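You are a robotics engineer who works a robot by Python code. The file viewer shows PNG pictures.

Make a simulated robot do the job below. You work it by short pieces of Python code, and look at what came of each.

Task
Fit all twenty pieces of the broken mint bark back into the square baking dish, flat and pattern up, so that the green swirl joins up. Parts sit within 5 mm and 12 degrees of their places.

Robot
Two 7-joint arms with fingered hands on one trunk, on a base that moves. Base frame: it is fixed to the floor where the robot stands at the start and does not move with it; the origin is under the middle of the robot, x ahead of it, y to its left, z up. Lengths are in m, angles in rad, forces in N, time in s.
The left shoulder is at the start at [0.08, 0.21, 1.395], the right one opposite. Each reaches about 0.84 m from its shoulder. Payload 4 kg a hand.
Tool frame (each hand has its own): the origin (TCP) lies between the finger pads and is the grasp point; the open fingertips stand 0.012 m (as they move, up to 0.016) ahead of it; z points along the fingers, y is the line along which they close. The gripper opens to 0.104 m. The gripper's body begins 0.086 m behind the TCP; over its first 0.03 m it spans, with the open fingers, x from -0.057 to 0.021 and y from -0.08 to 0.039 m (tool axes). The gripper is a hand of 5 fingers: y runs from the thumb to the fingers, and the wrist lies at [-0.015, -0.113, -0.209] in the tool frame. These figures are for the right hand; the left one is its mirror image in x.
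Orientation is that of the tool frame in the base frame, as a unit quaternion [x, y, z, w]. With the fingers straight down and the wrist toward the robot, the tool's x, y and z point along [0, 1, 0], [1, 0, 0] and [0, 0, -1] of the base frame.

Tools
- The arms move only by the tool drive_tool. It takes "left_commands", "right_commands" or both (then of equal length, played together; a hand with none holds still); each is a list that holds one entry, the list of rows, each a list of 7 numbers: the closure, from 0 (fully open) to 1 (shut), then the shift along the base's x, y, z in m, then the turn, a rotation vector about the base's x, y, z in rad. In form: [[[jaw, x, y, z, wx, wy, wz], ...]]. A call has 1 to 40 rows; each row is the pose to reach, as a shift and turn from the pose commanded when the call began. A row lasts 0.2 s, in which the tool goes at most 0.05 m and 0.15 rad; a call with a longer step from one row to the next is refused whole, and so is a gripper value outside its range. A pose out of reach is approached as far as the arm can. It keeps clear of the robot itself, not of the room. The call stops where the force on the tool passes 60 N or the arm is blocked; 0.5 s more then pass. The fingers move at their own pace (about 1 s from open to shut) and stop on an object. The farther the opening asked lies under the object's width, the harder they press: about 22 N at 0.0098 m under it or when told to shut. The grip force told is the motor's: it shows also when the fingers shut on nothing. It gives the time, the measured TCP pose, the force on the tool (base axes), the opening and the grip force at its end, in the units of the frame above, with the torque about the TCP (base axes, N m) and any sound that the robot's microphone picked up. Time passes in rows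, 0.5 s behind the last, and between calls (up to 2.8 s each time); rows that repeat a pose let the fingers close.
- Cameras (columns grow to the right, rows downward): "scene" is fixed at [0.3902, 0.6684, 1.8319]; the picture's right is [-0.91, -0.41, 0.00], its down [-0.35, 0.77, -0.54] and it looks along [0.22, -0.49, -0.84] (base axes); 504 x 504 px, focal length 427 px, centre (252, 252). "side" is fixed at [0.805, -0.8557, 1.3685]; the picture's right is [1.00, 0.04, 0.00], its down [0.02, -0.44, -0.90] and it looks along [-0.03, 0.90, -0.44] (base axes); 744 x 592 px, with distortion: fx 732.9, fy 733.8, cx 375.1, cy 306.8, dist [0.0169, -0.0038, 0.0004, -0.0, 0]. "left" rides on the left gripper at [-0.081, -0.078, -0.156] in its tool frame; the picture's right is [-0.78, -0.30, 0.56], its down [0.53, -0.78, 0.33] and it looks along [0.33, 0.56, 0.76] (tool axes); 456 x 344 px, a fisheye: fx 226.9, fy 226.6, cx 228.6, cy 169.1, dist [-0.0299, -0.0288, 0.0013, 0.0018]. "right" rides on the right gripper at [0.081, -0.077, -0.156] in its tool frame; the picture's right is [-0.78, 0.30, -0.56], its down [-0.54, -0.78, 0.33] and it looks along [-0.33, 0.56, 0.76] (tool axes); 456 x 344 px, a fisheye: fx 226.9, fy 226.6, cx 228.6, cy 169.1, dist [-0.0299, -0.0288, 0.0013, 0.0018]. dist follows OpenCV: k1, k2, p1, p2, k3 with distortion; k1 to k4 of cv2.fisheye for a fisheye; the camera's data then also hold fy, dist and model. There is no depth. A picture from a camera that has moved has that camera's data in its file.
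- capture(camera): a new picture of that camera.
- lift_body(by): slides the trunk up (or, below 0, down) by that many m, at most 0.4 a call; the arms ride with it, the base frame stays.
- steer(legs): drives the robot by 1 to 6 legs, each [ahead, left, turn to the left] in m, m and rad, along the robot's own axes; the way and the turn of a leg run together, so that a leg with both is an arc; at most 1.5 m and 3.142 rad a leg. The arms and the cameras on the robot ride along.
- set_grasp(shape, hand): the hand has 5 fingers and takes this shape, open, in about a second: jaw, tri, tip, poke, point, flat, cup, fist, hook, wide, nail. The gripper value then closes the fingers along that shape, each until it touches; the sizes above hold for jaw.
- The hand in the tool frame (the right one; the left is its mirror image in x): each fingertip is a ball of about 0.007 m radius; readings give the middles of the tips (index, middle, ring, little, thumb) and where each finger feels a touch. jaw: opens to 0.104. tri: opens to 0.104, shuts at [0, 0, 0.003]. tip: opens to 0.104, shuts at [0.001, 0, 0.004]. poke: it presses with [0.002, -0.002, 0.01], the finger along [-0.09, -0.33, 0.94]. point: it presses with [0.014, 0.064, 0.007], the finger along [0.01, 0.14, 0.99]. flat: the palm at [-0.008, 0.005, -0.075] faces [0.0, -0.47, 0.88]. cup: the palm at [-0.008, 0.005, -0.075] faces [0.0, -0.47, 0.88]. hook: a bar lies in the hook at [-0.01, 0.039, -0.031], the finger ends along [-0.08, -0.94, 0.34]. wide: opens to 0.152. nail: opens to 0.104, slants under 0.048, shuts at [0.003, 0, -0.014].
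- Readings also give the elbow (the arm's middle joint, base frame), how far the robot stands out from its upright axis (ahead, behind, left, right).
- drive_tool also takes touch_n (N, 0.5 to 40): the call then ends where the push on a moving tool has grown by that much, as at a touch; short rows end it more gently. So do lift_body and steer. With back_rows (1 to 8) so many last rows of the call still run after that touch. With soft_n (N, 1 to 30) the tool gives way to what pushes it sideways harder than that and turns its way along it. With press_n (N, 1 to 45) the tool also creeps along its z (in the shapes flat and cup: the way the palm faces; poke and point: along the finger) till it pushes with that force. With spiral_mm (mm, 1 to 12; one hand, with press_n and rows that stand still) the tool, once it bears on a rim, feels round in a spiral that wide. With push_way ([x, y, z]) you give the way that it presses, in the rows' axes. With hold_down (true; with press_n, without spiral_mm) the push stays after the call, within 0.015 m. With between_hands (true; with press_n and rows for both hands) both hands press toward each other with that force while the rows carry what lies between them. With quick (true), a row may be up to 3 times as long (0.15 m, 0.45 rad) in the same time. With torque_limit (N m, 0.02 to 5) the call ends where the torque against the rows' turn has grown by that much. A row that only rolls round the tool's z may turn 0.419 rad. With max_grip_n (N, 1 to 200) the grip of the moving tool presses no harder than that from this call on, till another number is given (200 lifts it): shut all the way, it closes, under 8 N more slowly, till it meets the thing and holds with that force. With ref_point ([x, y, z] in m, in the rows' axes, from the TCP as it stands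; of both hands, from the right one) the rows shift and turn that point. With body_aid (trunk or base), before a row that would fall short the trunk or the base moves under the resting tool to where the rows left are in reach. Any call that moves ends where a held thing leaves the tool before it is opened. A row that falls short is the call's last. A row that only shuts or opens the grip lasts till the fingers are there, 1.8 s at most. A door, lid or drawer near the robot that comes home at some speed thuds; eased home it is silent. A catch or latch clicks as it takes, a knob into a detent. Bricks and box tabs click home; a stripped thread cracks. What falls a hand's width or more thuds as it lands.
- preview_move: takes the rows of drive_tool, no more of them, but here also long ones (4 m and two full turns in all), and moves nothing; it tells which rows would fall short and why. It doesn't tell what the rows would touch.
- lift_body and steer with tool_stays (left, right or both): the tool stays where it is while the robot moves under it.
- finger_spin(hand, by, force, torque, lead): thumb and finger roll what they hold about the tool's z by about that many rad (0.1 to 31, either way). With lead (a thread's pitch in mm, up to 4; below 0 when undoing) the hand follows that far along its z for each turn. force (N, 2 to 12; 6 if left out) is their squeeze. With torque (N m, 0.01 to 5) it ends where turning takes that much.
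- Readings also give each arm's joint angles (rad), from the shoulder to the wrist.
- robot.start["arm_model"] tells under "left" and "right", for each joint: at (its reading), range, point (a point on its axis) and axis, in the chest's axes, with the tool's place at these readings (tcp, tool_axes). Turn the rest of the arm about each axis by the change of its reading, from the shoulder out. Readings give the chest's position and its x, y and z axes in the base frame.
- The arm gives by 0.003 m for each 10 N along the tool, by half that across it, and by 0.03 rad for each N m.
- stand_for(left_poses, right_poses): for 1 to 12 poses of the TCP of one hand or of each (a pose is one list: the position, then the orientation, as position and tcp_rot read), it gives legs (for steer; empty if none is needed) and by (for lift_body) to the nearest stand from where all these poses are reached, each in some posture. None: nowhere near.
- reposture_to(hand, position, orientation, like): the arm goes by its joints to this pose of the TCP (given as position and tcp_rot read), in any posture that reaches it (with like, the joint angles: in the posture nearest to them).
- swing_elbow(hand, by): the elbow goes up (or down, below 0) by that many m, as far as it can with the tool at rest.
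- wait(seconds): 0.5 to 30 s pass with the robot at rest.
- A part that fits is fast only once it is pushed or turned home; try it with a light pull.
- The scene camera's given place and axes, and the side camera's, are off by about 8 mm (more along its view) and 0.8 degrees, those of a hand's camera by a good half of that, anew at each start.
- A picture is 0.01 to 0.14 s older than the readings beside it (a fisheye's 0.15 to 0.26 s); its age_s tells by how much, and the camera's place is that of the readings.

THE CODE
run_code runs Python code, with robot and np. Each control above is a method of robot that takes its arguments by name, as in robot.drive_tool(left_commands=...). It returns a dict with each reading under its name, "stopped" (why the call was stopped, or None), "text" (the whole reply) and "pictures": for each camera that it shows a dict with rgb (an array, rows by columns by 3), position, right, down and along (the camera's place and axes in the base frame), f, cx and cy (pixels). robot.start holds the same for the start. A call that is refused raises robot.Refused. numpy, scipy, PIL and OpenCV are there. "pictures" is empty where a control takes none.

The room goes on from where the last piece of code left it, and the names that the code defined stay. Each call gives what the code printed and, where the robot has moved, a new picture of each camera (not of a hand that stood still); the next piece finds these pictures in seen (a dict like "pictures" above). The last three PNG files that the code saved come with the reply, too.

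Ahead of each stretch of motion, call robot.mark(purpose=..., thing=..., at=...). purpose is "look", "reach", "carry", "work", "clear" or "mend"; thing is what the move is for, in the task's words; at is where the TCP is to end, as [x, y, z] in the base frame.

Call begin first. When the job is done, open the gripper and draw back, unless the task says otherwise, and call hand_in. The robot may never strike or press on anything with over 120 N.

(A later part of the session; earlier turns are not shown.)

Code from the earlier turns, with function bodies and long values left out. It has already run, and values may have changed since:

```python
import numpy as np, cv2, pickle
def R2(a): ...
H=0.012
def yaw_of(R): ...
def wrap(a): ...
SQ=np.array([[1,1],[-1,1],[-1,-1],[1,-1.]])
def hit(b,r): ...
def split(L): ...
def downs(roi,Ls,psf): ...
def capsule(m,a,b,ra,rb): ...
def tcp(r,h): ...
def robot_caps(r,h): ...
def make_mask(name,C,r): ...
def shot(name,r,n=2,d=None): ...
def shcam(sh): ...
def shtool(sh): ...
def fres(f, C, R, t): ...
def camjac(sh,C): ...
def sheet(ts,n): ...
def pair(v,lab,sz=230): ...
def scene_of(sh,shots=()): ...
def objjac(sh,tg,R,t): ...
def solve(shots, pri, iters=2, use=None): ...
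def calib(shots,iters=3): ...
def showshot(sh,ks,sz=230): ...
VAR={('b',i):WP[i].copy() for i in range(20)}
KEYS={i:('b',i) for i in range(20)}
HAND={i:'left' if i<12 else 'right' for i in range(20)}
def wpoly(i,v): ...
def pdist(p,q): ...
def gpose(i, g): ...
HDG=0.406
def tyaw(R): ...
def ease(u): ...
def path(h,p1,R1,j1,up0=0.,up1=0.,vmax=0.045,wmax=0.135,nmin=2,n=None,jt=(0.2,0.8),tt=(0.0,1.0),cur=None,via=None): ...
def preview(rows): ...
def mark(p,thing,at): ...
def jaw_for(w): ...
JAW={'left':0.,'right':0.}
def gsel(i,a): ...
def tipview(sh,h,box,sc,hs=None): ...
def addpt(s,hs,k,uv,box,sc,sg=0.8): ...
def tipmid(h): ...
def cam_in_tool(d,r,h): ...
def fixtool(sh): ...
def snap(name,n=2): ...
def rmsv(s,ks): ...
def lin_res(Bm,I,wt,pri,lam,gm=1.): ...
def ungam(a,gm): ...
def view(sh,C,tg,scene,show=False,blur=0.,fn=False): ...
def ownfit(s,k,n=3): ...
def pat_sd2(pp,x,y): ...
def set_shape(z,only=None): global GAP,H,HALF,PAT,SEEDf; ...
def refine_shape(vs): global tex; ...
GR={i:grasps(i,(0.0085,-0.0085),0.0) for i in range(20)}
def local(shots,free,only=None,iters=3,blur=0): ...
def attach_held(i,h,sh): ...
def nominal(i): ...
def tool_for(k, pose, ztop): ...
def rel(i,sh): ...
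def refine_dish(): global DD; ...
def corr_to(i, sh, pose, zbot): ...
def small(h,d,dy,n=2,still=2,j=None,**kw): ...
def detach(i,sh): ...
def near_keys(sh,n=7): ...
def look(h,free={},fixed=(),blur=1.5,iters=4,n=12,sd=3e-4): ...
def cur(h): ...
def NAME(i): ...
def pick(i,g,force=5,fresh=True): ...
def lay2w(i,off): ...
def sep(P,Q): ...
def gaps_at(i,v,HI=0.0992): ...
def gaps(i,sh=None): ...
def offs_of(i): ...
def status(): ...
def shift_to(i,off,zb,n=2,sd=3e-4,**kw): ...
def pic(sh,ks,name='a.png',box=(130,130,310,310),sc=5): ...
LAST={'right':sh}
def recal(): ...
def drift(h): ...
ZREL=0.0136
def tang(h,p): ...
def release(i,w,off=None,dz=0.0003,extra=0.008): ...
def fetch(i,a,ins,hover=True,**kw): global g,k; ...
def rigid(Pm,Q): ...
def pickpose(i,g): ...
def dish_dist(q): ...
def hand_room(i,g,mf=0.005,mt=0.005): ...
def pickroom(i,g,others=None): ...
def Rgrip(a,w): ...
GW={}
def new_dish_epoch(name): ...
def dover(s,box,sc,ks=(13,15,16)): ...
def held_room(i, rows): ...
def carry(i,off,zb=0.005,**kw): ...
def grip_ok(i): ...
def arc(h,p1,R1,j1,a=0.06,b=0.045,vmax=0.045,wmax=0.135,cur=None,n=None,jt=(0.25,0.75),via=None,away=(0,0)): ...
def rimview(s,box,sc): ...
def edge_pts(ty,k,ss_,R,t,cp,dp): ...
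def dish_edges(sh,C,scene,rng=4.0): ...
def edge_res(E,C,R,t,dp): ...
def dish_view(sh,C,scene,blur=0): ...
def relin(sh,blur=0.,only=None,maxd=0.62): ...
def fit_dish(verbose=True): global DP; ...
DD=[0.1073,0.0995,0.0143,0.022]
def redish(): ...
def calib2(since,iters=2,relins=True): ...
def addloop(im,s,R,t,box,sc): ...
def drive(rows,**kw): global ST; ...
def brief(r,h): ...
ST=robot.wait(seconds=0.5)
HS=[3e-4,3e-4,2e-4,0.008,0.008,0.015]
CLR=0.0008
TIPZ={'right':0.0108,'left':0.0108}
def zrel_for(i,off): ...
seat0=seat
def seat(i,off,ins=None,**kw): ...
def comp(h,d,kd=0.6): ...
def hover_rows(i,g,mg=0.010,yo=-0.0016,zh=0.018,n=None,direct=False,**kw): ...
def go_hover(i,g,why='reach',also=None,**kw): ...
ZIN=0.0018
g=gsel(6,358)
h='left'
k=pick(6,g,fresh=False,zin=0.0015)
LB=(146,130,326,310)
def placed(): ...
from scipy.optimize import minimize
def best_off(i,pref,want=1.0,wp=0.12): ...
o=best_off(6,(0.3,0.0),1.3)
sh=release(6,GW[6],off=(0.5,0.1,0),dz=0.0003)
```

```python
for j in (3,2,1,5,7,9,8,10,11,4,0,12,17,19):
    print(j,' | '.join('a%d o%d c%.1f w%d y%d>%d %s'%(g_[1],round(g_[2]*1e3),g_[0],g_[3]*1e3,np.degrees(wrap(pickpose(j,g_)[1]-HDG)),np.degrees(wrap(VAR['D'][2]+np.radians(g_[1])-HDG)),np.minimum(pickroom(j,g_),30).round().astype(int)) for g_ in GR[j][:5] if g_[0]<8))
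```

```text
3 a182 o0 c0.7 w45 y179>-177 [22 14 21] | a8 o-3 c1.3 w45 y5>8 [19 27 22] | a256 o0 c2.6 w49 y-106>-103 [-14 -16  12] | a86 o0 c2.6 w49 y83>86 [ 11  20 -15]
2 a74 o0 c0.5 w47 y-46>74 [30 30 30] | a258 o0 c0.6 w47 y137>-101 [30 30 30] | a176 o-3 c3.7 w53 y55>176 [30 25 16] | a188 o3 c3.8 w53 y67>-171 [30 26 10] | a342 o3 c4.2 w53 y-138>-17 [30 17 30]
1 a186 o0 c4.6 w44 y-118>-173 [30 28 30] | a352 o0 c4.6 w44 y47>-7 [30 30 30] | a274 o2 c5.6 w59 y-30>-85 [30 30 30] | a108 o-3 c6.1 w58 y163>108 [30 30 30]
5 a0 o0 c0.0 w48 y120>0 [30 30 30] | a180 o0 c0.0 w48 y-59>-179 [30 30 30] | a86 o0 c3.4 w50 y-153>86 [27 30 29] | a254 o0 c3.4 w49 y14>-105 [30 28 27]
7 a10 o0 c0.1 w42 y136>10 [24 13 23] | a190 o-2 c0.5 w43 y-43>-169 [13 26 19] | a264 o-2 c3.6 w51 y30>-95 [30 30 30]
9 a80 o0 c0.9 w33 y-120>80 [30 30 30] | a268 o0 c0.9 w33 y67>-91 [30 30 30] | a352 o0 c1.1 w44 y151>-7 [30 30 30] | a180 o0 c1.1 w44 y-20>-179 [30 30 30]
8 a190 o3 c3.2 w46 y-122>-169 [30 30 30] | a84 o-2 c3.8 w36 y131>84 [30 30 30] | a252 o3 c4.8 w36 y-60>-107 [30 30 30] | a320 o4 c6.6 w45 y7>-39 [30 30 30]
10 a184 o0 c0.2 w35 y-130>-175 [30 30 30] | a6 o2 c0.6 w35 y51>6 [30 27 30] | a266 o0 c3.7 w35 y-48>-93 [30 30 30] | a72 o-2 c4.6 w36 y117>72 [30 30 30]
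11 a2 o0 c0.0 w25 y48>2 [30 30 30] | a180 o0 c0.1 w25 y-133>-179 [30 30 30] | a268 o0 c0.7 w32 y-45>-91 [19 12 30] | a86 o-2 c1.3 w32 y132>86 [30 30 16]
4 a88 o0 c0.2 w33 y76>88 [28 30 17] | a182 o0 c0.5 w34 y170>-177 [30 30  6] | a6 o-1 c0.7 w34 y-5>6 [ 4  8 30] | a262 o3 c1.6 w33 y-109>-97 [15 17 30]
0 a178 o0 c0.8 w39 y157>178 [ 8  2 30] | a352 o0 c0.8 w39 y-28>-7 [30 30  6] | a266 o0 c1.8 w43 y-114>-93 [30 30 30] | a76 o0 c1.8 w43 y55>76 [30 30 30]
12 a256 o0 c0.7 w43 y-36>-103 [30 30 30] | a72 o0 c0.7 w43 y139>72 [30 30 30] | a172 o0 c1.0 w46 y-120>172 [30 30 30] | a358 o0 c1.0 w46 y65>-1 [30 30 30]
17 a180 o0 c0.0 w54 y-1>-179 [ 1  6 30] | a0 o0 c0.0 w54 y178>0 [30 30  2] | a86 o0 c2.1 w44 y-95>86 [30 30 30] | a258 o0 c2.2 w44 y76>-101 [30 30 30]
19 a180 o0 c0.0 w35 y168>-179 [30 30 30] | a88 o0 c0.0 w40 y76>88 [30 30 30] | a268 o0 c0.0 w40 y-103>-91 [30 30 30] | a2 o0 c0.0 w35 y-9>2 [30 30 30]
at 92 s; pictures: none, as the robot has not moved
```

```python
RB=(130,130,310,310)
def fetch(i,a,ins,hover=True,hk={},**kw):
    global g,k,h
    g=gsel(i,a) if np.isscalar(a) else a; h=HAND[i]; bx=RB if h=='right' else LB
    if hover and not go_hover(i,g,**hk): return
    if not hover: mark('reach',NAME(i),np.r_[pickpose(i,g)[0],VAR['zb'][0]+ZIN])
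    k=pick(i,g)
    if grip_ok(i):
        sh=carry(i,ins,zb=0.003,**kw)
        if sh is not None: pic(sh,placed(),box=bx); status()
        return sh
    pic(LAST[h],[i],box=bx); print('CHECK THE GRIP')
def gaps(i,sh=None):
    if KEYS[i][0]=='h': R,t,_=scene_of(sh)[i]; v=np.r_[t[:2]-H*R[:2,2],yaw_of(R)]
    else: v=VAR[KEYS[i]]
    print('   gaps',{j:round(float(s)*1e3,1) for j,s in gaps_at(i,v,0.0995).items()})
MINROOM=0.0015
sh=fetch(3,8,(-2.0,-0.8),a=0.066,away=(0,0.02)) if False else None
g=gsel(3,8); h='left'
if go_hover(3,g,zh=0.02):
    k=pick(3,g)
    if grip_ok(3):
        Rg,p=tool_for(k,lay2w(3,(-2,-0.8)),VAR['D'][3]+H+0.003); Rg=Rgrip(tyaw(Rg),GW[3])
        print([round(held_room(3,arc(h,p,Rg,None,cur=cur(h),a=0.06,away=(0,aw)))*1e3,1) for aw in (0,0.01,0.02)], sep(wpoly(3,np.r_[scene_of(LAST[h])[3][1][:2],yaw_of(scene_of(LAST[h])[3][0])]),SQ*DD[0]@R2(VAR['D'][2]).T+VAR['D'][:2]))
    pic(LAST[h],[3]+placed(),box=LB); status()
```

```text
left t94.5 p[0.7167 0.2863 0.9054] yaw5.5 op53.9 gf0.0 F[0.4, 0.0, -0.33] touchNone
   left [-0.2 -0.6  2.6 -4.8  0.2  0.1] D:0.4/8 3:0.5/7 6:0.3/11 7:0.3/6 13:0.3/11 15:0.8/11 16:0.3/11 18:0.6/13
   cum [ 1.5 -0.4  1.7] went off by [ 1.7 -0.3  2.2] mm, yaw -0.4 tilt [ 1.3 -0.3]
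   pick shift [ -0.6  -0.2 -19.2] [0.2 0.2 0.3] w 45.6
left t96.9 p[0.7169 0.2856 0.8837] yaw5.9 op41.5 gf6.4 F[-0.3, -0.44, 0.26] touch[-0.9, 0.3, -0.1]
   left [-0.2 -0.   1.3 -1.3  2.  -0. ] D:0.8/8 3:0.4/7 7:0.4/6 13:0.3/9 15:0.4/8 16:0.2/8 18:0.6/16
   cum [ 1.  -0.4  0.4] went off by [-0.4 -0.1 -1.3] mm, yaw 0.3 tilt [1.1 0.4]
   piece moved [1.8 0.7 0.4]
in hand [-2.9 -1.3  1.7]
   touch under the tips [-0.9  0.3 -0.1]
[np.float64(-0.0), np.float64(0.9), np.float64(0.9)] 0.0008982338292311959
6(-0.5,-1.2,0.3)  13(-0.5,0.3,0.6)  15(0.4,0.7,-1.0)  16(0.5,2.0,-0.6)  18(0.3,1.4,-0.6)
at 97 s; pictures: scene, left, side, a.png
```

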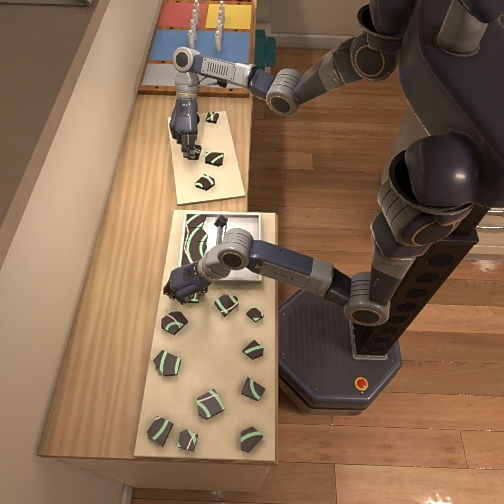

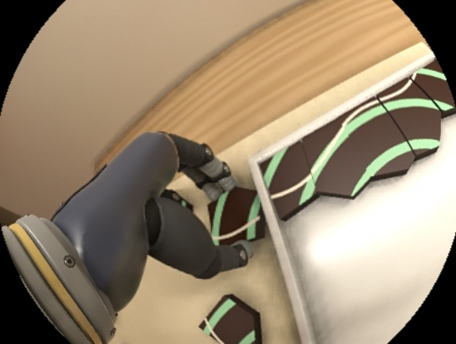

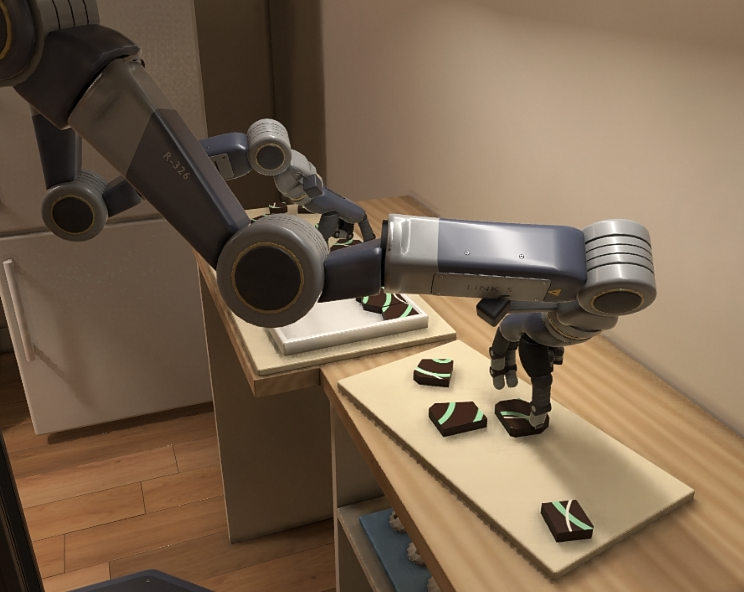

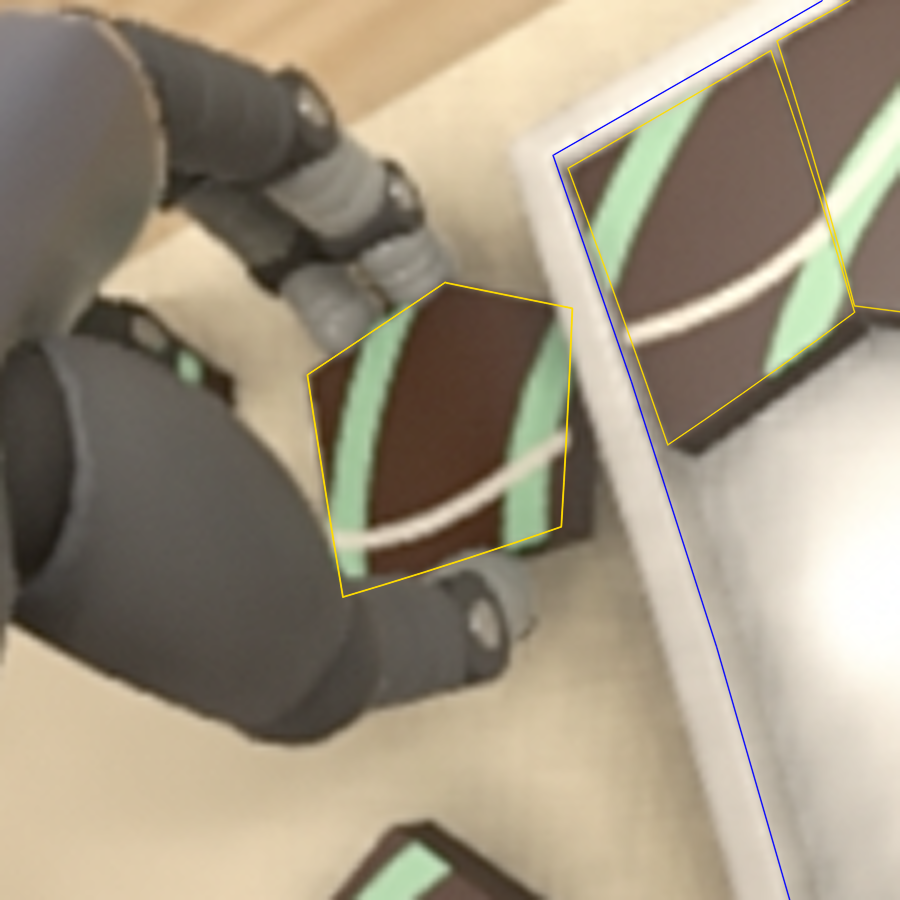

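```python
import inspect
MINROOM=0.0008
sh=carry(3,(-2.0,-0.8),zb=0.003,a=0.066,away=(0,0.02))
MINROOM=0.0045
if sh is not None: pic(sh,placed(),box=LB); status()
```

```text
rows 7 room on the way 0.9 mm
left t98.8 p[0.7028 0.2086 0.9091] yaw8.8 op41.2 gf5.5 F[-0.31, 0.45, -0.82] touch[-0.2, -0.4, 0.3]
   left [ 0.3 -0.7  1.9 -0.9  0.9 -0.3] D:0.8/8 3:0.3/8 6:0.4/10 7:0.5/7 10:0.7/5 11:0.7/8 13:0.6/9 15:0.3/9 16:0.2/8 18:0.3/11
   cum [-0.  -1.2 -0.1] went off by [-1.  -1.  -0.5] mm, yaw -0.0 tilt [1. 0.]
piece 3 off (-3.2, -1.9) mm, 0.0 deg; bottom 2.4 mm over the rim; tilt [0.1 0.3] in hand [-2.9 -1.5  1.8]
   gaps {13: 4.4, 15: 2.6, 'left': 3.3}
6(-0.5,-1.0,0.4)  13(-0.4,0.4,-0.1)  15(0.5,0.7,-1.0)  16(0.6,2.0,-0.6)  18(0.2,1.4,-0.9)
at 99 s; pictures: scene, left, side, a.png
```

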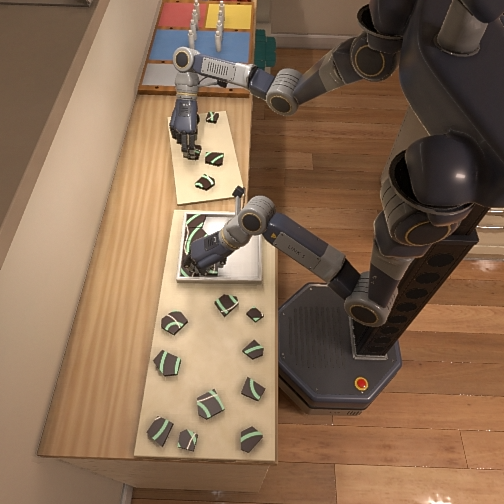

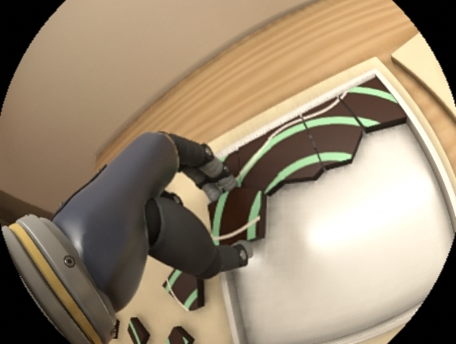

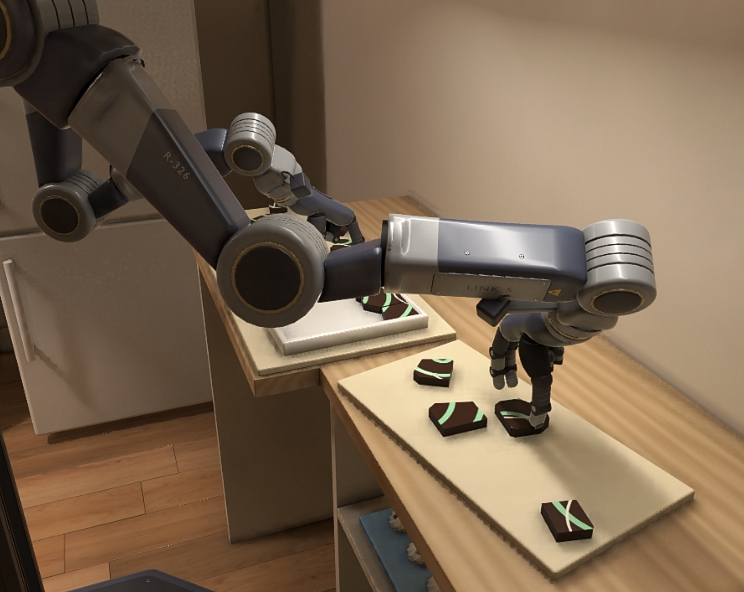

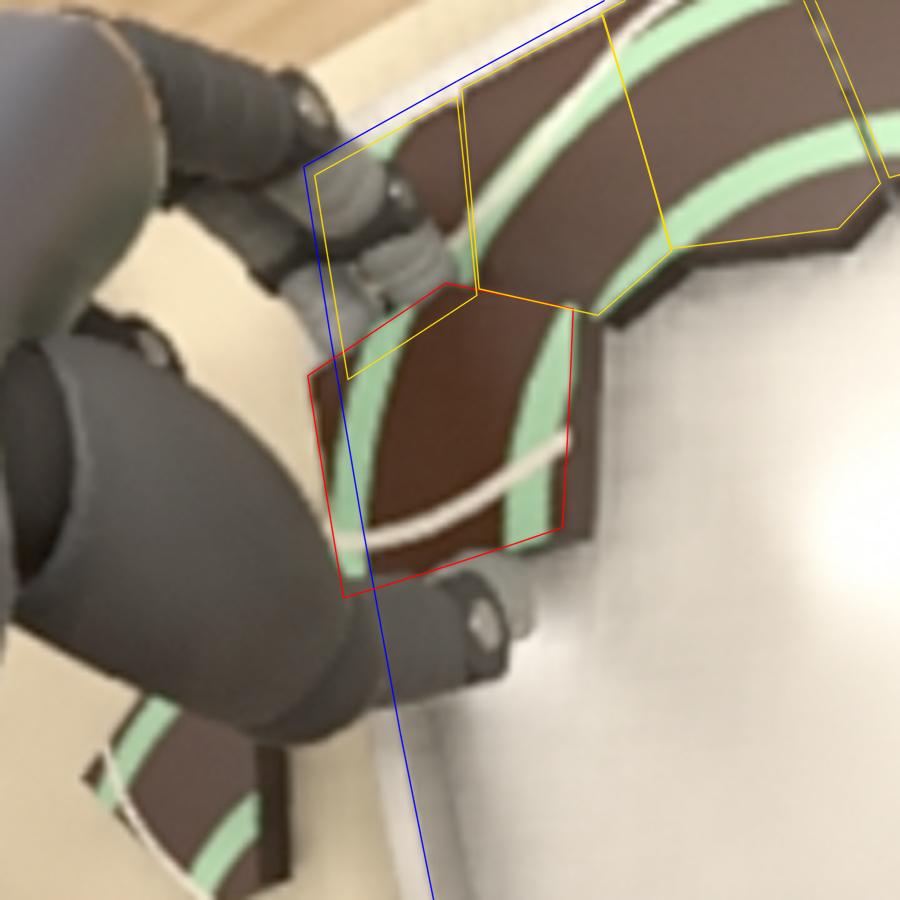

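```python
o=best_off(3,(0.3,0.7))
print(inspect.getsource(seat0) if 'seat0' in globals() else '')
```

```text
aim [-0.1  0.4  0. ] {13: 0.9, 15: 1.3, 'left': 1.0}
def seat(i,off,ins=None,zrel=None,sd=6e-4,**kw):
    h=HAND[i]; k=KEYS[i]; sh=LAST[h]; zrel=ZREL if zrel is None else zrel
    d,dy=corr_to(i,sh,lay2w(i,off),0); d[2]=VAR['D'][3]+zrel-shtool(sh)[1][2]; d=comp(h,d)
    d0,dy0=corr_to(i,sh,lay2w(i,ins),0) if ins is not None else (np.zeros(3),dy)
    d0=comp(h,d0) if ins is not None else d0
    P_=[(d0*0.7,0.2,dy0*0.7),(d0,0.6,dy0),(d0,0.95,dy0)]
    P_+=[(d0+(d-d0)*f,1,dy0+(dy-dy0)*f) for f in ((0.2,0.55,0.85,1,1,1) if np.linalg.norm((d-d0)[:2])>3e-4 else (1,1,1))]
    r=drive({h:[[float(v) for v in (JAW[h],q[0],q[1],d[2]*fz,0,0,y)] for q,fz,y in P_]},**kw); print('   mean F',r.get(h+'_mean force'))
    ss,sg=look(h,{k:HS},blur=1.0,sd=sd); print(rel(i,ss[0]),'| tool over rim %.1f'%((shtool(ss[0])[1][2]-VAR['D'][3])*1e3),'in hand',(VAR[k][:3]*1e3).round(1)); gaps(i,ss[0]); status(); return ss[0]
at 99 s; pictures: none, as the robot has not moved
```

```python
mark('carry',NAME(3),tool_for(k,lay2w(3,o),VAR['D'][3]+0.008)[1])
sh=seat(3,o,ins=(-2.0,-0.8,0)); pic(sh,placed(),box=LB)
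```

```text
release height 9.5
left t100.7 p[0.7043 0.2116 0.9026] yaw8.8 op41.2 gf5.8 F[-0.98, -0.29, 3.07] touch[2.8, 1.5, 0.1]
   mean F [-0.98, -0.29, 3.07]
   left [-0.4 -0.   0.8  0.8 -1.6  2.1] D:0.7/8 3:0.4/8 6:0.3/10 7:0.5/8 11:1.1/8 13:0.8/8 15:0.3/9 16:0.2/9 18:0.2/12
   cum [ 0.  -1.1  0.5] went off by [0.1 0.  0.7] mm, yaw 0.1 tilt [1.2 0. ]
piece 3 off (-0.1, 0.4) mm, 0.2 deg; bottom -3.5 mm over the rim; tilt [-0.2  0.3] | tool over rim 10.1 in hand [-2.9 -1.8  1.8]
   gaps {13: 0.1, 15: 1.2, 'left': 1.0}
6(-0.4,-1.0,0.5)  13(-0.8,0.6,1.5)  15(0.4,0.8,-0.7)  16(0.6,2.1,-0.4)  18(0.3,1.2,-0.9)
at 101 s; pictures: scene, left, side, a.png
```

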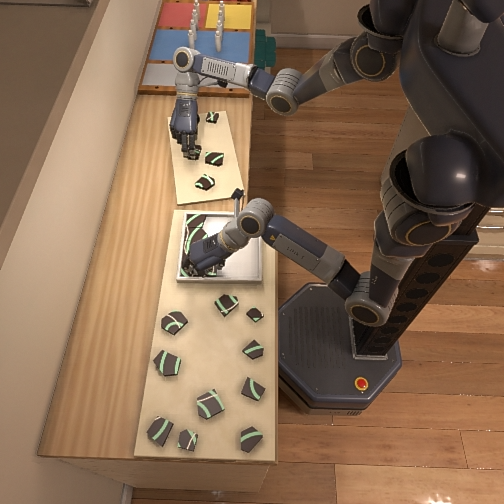

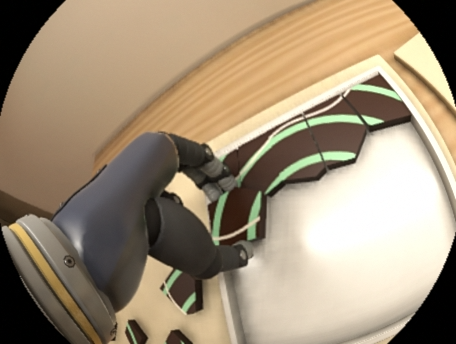

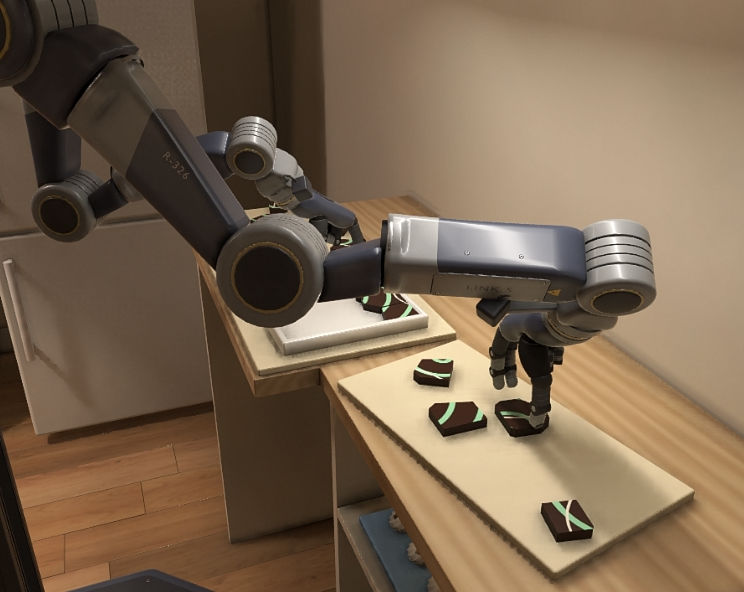

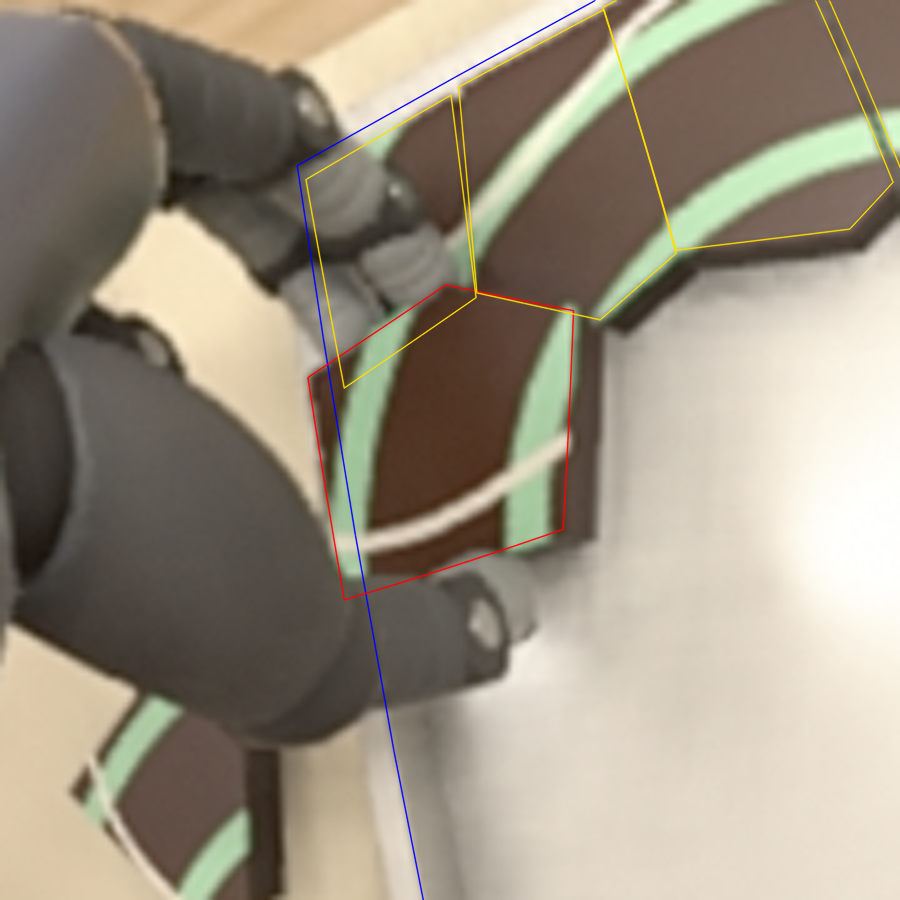

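```python
print(ST['left_touch']); print(np.round(ST['left_fingertips'],4))
Rt,pt=shtool(LAST['left'])
for t in ST['left_fingertips']:
    w=pt+Rt@np.array(t); d=R2(VAR['D'][2]).T@(w[:2]-VAR['D'][:2]); print((d*1e3).round(1),'ball bottom over rim %.1f'%((w[2]-0.007-VAR['D'][3])*1e3))
```

```text
[[-0.0104, 0.0243, 0.007], [0.0093, 0.0218, 0.0053], None, None, [-0.001, -0.0247, 0.0029]]
[[-0.0082  0.0274  0.0042]
 [ 0.0088  0.027   0.0038]
 [ 0.0249 -0.0049 -0.0645]
 [ 0.0369 -0.0051 -0.0715]
 [-0.0001 -0.0311  0.0028]]
[58.6 72.8] ball bottom over rim -0.5
[55.8 89.6] ball bottom over rim -0.2
[ 20.6 101.1] ball bottom over rim 67.4
[ 18.5 112.9] ball bottom over rim 74.4
[-0.5 72.7] ball bottom over rim -0.4
at 101 s; pictures: none, as the robot has not moved
```

```python
print(VAR['D'], VAR['zb'], [ (k_,VAR[k_]) for k_ in VAR if isinstance(k_,str) and k_.startswith('z')])
sh=release(3,GW[3],dz=0.0013); pic(sh,placed(),box=LB)
```

```text
[0.70749812 0.12788021 0.42132573 0.89368796] [0.8836518] [('zb', array([0.8836518])), ('zd', array([-0.00211265]))]
left t103.2 p[0.7041 0.2115 0.9038] yaw8.8 op53.9 gf0.0 F[0.04, 0.23, 0.18] touchNone
   left [-0.2 -1.1  1.3 -0.1 -1.1  2.7] D:0.8/8 3:0.2/8 6:0.3/10 7:0.4/8 11:1.2/8 13:0.3/9 15:0.2/8 16:0.2/10 18:0.2/11
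   cum [-0.1 -0.6 -0.3] went off by [-0.1  0.4 -0.8] mm, yaw 0.0 tilt [1. 0.]
   settled by (tool x,y) [-0.5  0.2] 1.1 deg
3(0.1,0.4,1.3)  6(-0.4,-0.9,0.5)  13(-0.7,0.5,0.9)  15(0.4,0.8,-0.7)  16(0.6,2.1,-0.4)  18(0.3,1.3,-0.8)
   gaps {13: 0.5, 15: 0.7, 'left': 0.6}
at 103 s; pictures: scene, left, side, a.png
```

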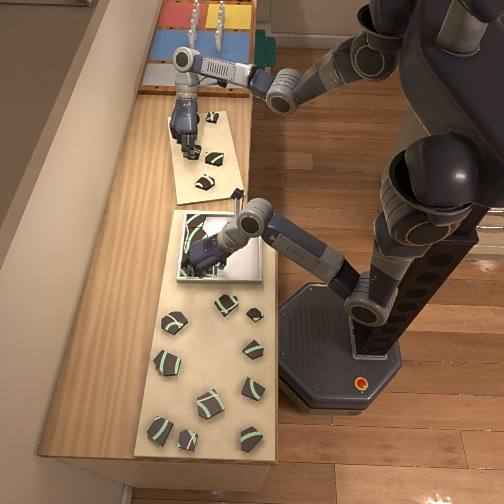

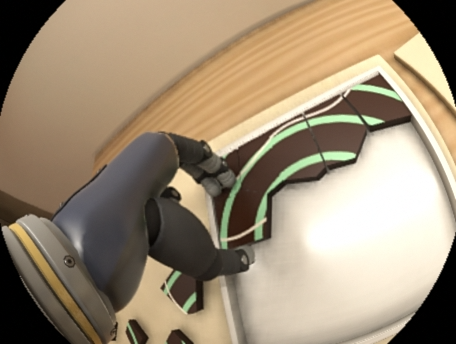

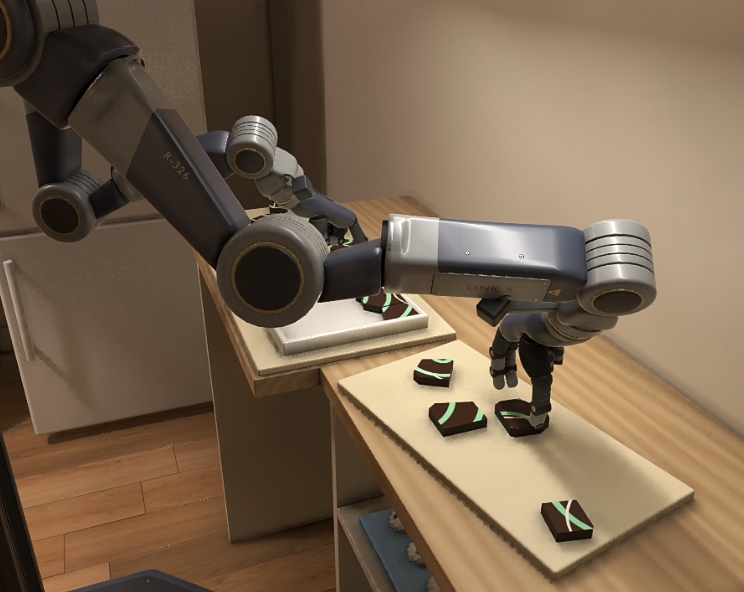

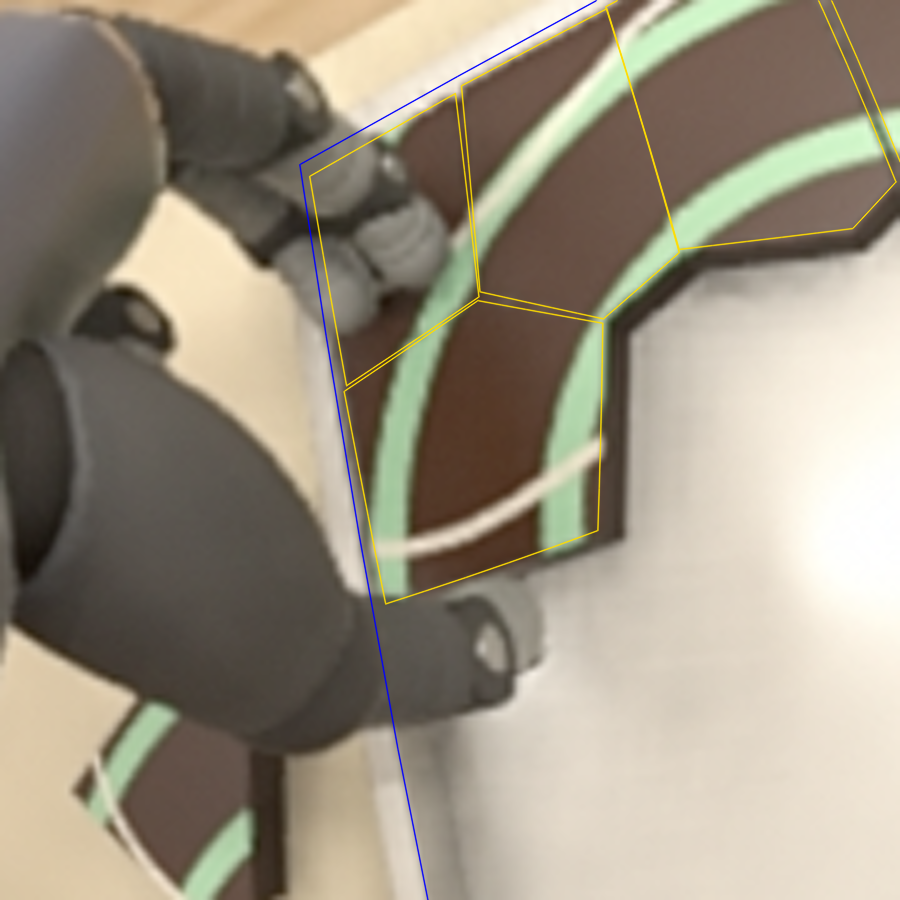

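```python
sh=LAST['left']; print({k_:(v if not isinstance(v,np.ndarray) or v.size<12 else v.shape) for k_,v in sh.items() if k_ not in ('meas','pts','rgb','obs')}.keys())
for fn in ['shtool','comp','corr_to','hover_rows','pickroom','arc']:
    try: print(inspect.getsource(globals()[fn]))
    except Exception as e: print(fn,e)
print(TIPZ,CLR)
```

```text
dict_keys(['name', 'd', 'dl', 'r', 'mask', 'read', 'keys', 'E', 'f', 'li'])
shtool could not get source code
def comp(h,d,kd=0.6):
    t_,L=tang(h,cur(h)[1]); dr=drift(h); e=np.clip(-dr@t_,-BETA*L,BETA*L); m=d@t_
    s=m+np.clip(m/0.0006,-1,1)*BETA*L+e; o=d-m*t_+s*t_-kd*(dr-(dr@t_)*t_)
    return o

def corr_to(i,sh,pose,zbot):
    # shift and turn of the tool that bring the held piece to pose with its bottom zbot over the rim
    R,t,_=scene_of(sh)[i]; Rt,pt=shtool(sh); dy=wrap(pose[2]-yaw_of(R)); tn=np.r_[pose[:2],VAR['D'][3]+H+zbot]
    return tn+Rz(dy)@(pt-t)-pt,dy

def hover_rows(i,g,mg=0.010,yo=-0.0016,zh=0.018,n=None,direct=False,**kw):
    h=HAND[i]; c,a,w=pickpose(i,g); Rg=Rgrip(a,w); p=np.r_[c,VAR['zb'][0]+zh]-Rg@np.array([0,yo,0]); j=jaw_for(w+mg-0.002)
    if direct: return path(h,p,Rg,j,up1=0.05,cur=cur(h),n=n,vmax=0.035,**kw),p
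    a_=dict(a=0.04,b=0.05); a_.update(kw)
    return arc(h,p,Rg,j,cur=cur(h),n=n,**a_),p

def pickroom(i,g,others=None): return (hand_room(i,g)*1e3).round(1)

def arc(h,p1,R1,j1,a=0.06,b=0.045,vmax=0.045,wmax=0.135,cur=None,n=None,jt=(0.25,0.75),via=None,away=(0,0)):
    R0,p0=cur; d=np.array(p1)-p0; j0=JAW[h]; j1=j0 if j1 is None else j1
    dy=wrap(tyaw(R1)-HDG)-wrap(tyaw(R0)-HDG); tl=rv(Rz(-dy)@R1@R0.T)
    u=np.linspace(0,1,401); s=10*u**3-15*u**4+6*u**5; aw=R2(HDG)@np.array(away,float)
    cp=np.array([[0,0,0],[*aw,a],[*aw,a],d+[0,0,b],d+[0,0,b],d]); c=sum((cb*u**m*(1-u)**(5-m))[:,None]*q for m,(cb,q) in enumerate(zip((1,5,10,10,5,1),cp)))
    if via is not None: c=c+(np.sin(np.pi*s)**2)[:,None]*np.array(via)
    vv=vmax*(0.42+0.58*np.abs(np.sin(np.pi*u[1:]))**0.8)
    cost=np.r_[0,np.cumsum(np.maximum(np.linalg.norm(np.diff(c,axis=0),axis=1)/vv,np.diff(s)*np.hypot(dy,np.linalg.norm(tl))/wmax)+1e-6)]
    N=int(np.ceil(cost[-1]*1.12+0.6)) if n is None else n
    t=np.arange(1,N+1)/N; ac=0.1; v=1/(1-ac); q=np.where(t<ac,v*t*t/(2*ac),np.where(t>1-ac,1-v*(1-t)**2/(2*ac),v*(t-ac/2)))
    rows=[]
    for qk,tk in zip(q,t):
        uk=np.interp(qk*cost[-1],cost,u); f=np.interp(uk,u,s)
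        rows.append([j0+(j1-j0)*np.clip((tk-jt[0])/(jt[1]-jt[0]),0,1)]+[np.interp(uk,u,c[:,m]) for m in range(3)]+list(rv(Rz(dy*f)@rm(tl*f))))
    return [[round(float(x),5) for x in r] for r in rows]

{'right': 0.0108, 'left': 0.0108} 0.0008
at 103 s; pictures: none, as the robot has not moved
```

```python
print(sh['read'].keys() if isinstance(sh['read'],dict) else sh['read']); print(sh['dl'])
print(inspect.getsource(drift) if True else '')
```

```text
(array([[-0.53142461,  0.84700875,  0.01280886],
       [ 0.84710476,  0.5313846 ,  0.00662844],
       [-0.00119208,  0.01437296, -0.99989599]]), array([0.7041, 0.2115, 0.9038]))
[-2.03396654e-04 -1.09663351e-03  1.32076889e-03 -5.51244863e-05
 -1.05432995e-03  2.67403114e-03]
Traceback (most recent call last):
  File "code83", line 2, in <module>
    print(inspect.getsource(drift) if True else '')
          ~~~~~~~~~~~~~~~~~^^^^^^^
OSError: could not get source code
at 103 s; pictures: none, as the robot has not moved
```

```python
CLR=0.0012
def zrel_for(i,off):
    h=HAND[i]; k=KEYS[i]; Rg,p=tool_for(k,lay2w(i,off),0); D=VAR['D']; z=D[3]+VAR['zd'][0]
    for q in np.array(ST[h+'_fingertips'])[[0,1,4]]:
        for e in (0,0.003,0.007):
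            x=np.abs(R2(D[2]).T@((p+Rg@(q+[0,np.sign(q[1])*e,0]))[:2]-D[:2])).max(); dx=max(abs(x-0.1034)-0.0012-0.001,0)
            if dx<0.0097: z=max(z,D[3]-0.0032+np.sqrt(0.0097**2-dx**2)-0.007)
    return z+TIPZ[h]+CLR-D[3]
def seat0(i,off,ins=None,zrel=None,sd=6e-4,**kw):
    h=HAND[i]; k=KEYS[i]; sh=LAST[h]; zrel=ZREL if zrel is None else zrel
    d,dy=corr_to(i,sh,lay2w(i,off),0); d[2]=VAR['D'][3]+zrel-(sh['read'][1][2]+0.25*sh['dl'][2]); d=comp(h,d)
    d0,dy0=corr_to(i,sh,lay2w(i,ins),0) if ins is not None else (np.zeros(3),dy)
    d0=comp(h,d0) if ins is not None else d0
    P_=[(d0*0.7,0.2,dy0*0.7),(d0,0.6,dy0),(d0,0.95,dy0)]
    P_+=[(d0+(d-d0)*f,1,dy0+(dy-dy0)*f) for f in ((0.2,0.55,0.85,1,1,1) if np.linalg.norm((d-d0)[:2])>3e-4 else (1,1,1))]
    mark('carry',NAME(i),cur(h)[1]+d)
    r=drive({h:[[float(v) for v in (JAW[h],q[0],q[1],d[2]*fz,0,0,y)] for q,fz,y in P_]},**kw); print('   mean F',r.get(h+'_mean force'))
    ss,sg=look(h,{k:HS},blur=1.0,sd=sd); print(rel(i,ss[0]),'| tool over rim (read) %.1f'%((ss[0]['read'][1][2]-VAR['D'][3])*1e3),'in hand',(VAR[k][:3]*1e3).round(1)); gaps(i,ss[0]); status(); return ss[0]
g=gsel(2,74); print(g, pickroom(2,g)); print(pickpose(2,g))
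```

```text
(np.float64(0.5407424753917623), np.float64(74.0), np.float64(0.0), np.float64(0.04711745973301237), np.float64(1.9265728405097842), np.float64(6.263187359485302), np.float64(0.007309968627100014), 3, 0) [ 63.7  79.4 127.5]
(array([0.7130445 , 0.36764042]), np.float64(-0.4066612400693195), np.float64(0.04740338033364773))
at 103 s; pictures: none, as the robot has not moved
```

```python
sh=fetch(2,74,(-1.0,-1.0))
```

```text
left t105.9 p[0.7152 0.3691 0.9011] yaw-46.7 op54.4 gf0.0 F[0.79, 0.28, 0.23] touchNone
   left [-0.3  1.1  1.4 -1.9  0.5  0.4] D:1.2/8 1:0.4/7 2:0.3/8 3:0.7/15 7:1.0/11 13:0.3/11 15:0.4/7 16:0.1/9
   cum [0.5 1.6 0.9] went off by [0.6 2.3 1.2] mm, yaw -0.1 tilt [ 0.7 -0.6]
   pick shift [  0.8  -2.2 -16.8] [-0.1 -0.  -0. ] w 47.4
left t108.3 p[0.715  0.3664 0.8835] yaw-46.5 op41.4 gf5.9 F[-0.16, -0.04, 0.15] touch[0.5, -0.5, 1.0]
   left [ 0.3 -0.1  2.3  0.7  0.8  0.2] D:1.2/8 1:0.6/6 2:0.8/8 3:0.8/16 7:1.1/12 13:0.2/12 15:0.6/9 16:0.2/10 18:0.3/12
   cum [-0.4  0.7 -0.1] went off by [-0.9 -0.8 -0.9] mm, yaw 0.1 tilt [ 0.7 -0.6]
   piece moved [ 1.3 -0.3 -1. ]
in hand [ 1.1 -1.1  1.5]
   touch under the tips [ 0.5 -0.5  1. ]
   rows 21 room on the way 7.1 mm
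left t113.0 p[0.7107 0.158  0.9094] yaw76.0 op41.6 gf5.8 F[0.2, -0.15, -0.53] touch[0.4, -0.3, 0.9]
   left [ 0.4 -0.5  2.4 -0.5  1.1  1.4] D:0.8/8 2:0.4/10 3:0.8/9 6:1.1/10 13:0.2/7 15:0.4/6 16:0.4/8 18:1.0/11
   cum [ 0.4  0.3 -0. ] went off by [ 0.8 -0.4  0. ] mm, yaw 0.0 tilt [0.2 1.5]
piece 2 off (0.1, -1.5) mm, 1.0 deg; bottom 2.9 mm over the rim; tilt [-0.4 -0.8] in hand [ 0.8 -1.1  1.6]
   gaps {3: 2.8, 15: 2.0, 16: 0.1}
3(0.5,0.1,0.9)  6(-0.3,-0.9,0.4)  13(-0.5,0.4,0.2)  15(0.3,1.1,-0.6)  16(0.6,2.3,-0.6)  18(0.1,1.3,-0.6)
at 113 s; pictures: scene, left, side, a.png
```

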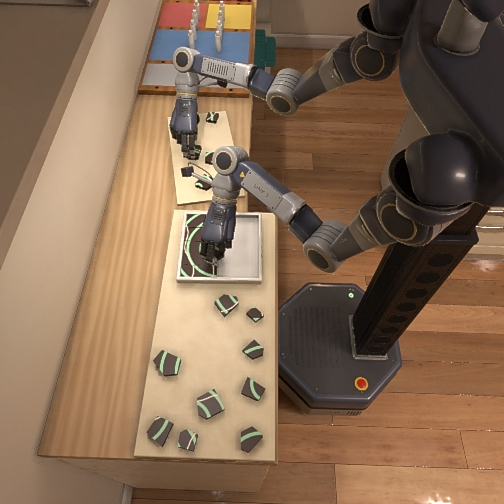

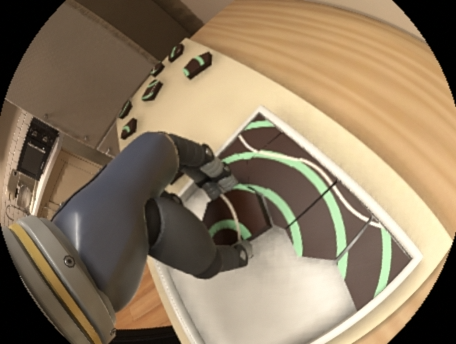

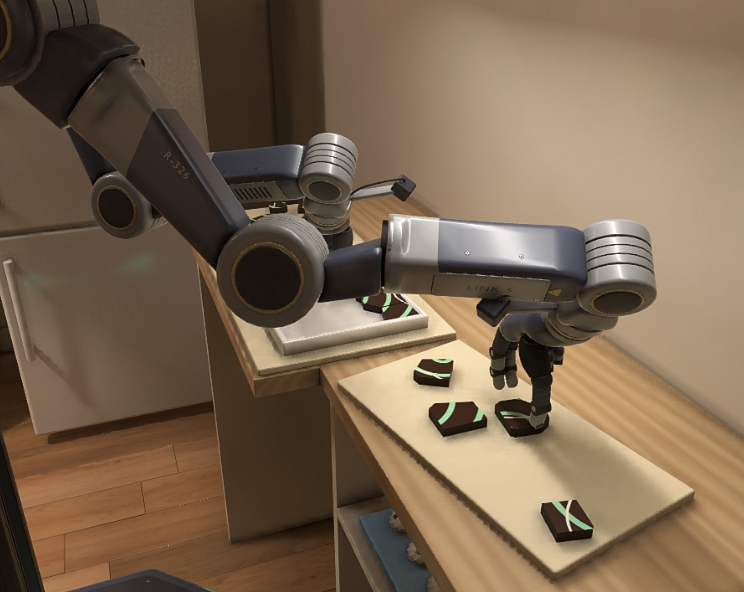

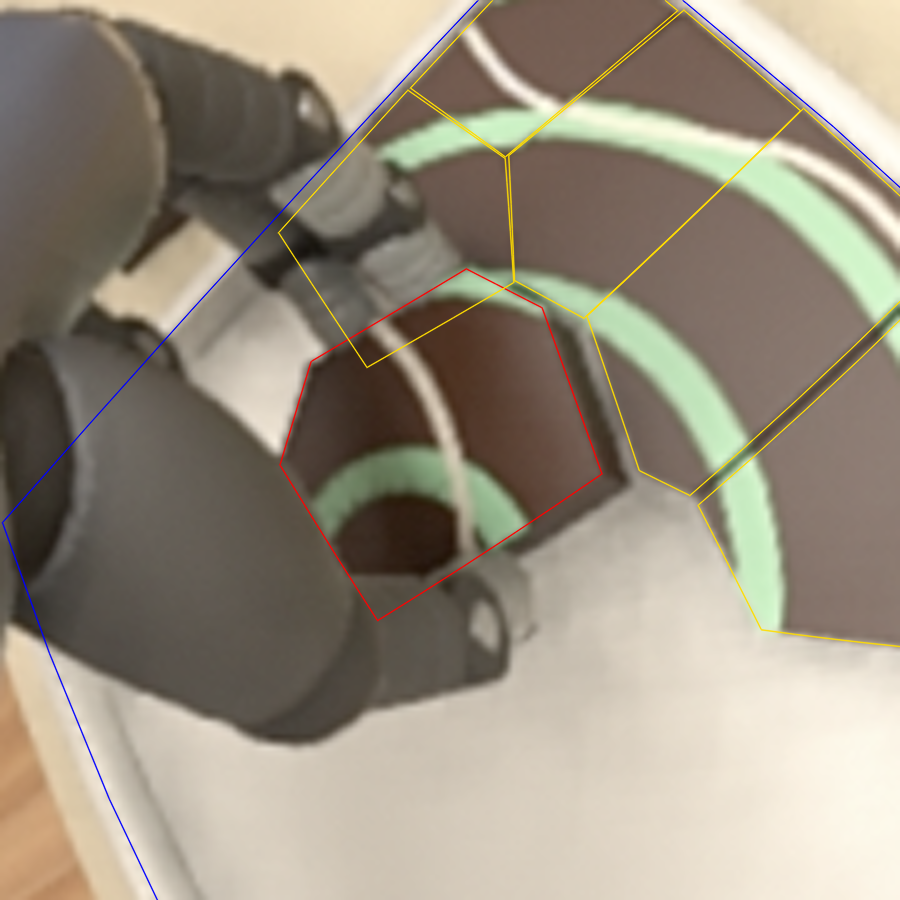

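```python
ZK=0.5
def seat0(i,off,ins=None,zrel=None,sd=6e-4,**kw):
    h=HAND[i]; k=KEYS[i]; sh=LAST[h]; zrel=ZREL if zrel is None else zrel
    d,dy=corr_to(i,sh,lay2w(i,off),0); d[2]=VAR['D'][3]+zrel-(sh['read'][1][2]+ZK*sh['dl'][2]); d=comp(h,d)
    d0,dy0=corr_to(i,sh,lay2w(i,ins),0) if ins is not None else (np.zeros(3),dy)
    d0=comp(h,d0) if ins is not None else d0
    P_=[(d0*0.7,0.2,dy0*0.7),(d0,0.6,dy0),(d0,0.95,dy0)]
    P_+=[(d0+(d-d0)*f,1,dy0+(dy-dy0)*f) for f in ((0.2,0.55,0.85,1,1,1) if np.linalg.norm((d-d0)[:2])>3e-4 else (1,1,1))]
    mark('carry',NAME(i),cur(h)[1]+d)
    r=drive({h:[[float(v) for v in (JAW[h],q[0],q[1],d[2]*fz,0,0,y)] for q,fz,y in P_]},**kw); print('   mean F',r.get(h+'_mean force'))
    ss,sg=look(h,{k:HS},blur=1.0,sd=sd); print(rel(i,ss[0]),'| tool over rim (read) %.1f'%((ss[0]['read'][1][2]-VAR['D'][3])*1e3),'in hand',(VAR[k][:3]*1e3).round(1)); gaps(i,ss[0]); status(); return ss[0]
o=best_off(2,(0.6,0.9))
sh=seat(2,o,ins=(-1.5,-0.4,0)); pic(sh,placed(),box=LB)
```

```text
aim [0.1 0.5 0.2] {3: 0.9, 15: 1.6, 16: 1.0}
   release height 9.9
left t114.9 p[0.7102 0.1604 0.9029] yaw75.2 op41.4 gf6.1 F[-0.77, -0.41, 1.77] touch[3.2, 0.2, 0.1]
   mean F [-0.77, -0.41, 1.77]
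   left [ 0.8 -0.3  1.  -1.9  1.2  1.5] D:0.5/8 2:0.5/10 3:0.8/7 6:0.5/10 13:0.3/7 15:0.5/6 16:0.3/9 18:1.0/11
   cum [ 0.  -0.6  0.9] went off by [-0.3 -1.   1. ] mm, yaw -0.1 tilt [0.3 1.3]
piece 2 off (0.6, 0.8) mm, 0.2 deg; bottom -3.1 mm over the rim; tilt [-0.6 -0.8] | tool over rim (read) 9.2 in hand [ 0.7 -1.2  1.6]
   gaps {3: 0.1, 15: 0.7, 16: 0.4}
3(0.8,0.2,1.9)  6(-0.3,-1.0,0.4)  13(-0.6,0.5,0.7)  15(0.2,1.0,-0.2)  16(0.5,2.3,-0.4)  18(0.0,1.2,-0.5)
at 115 s; pictures: scene, left, side, a.png
```

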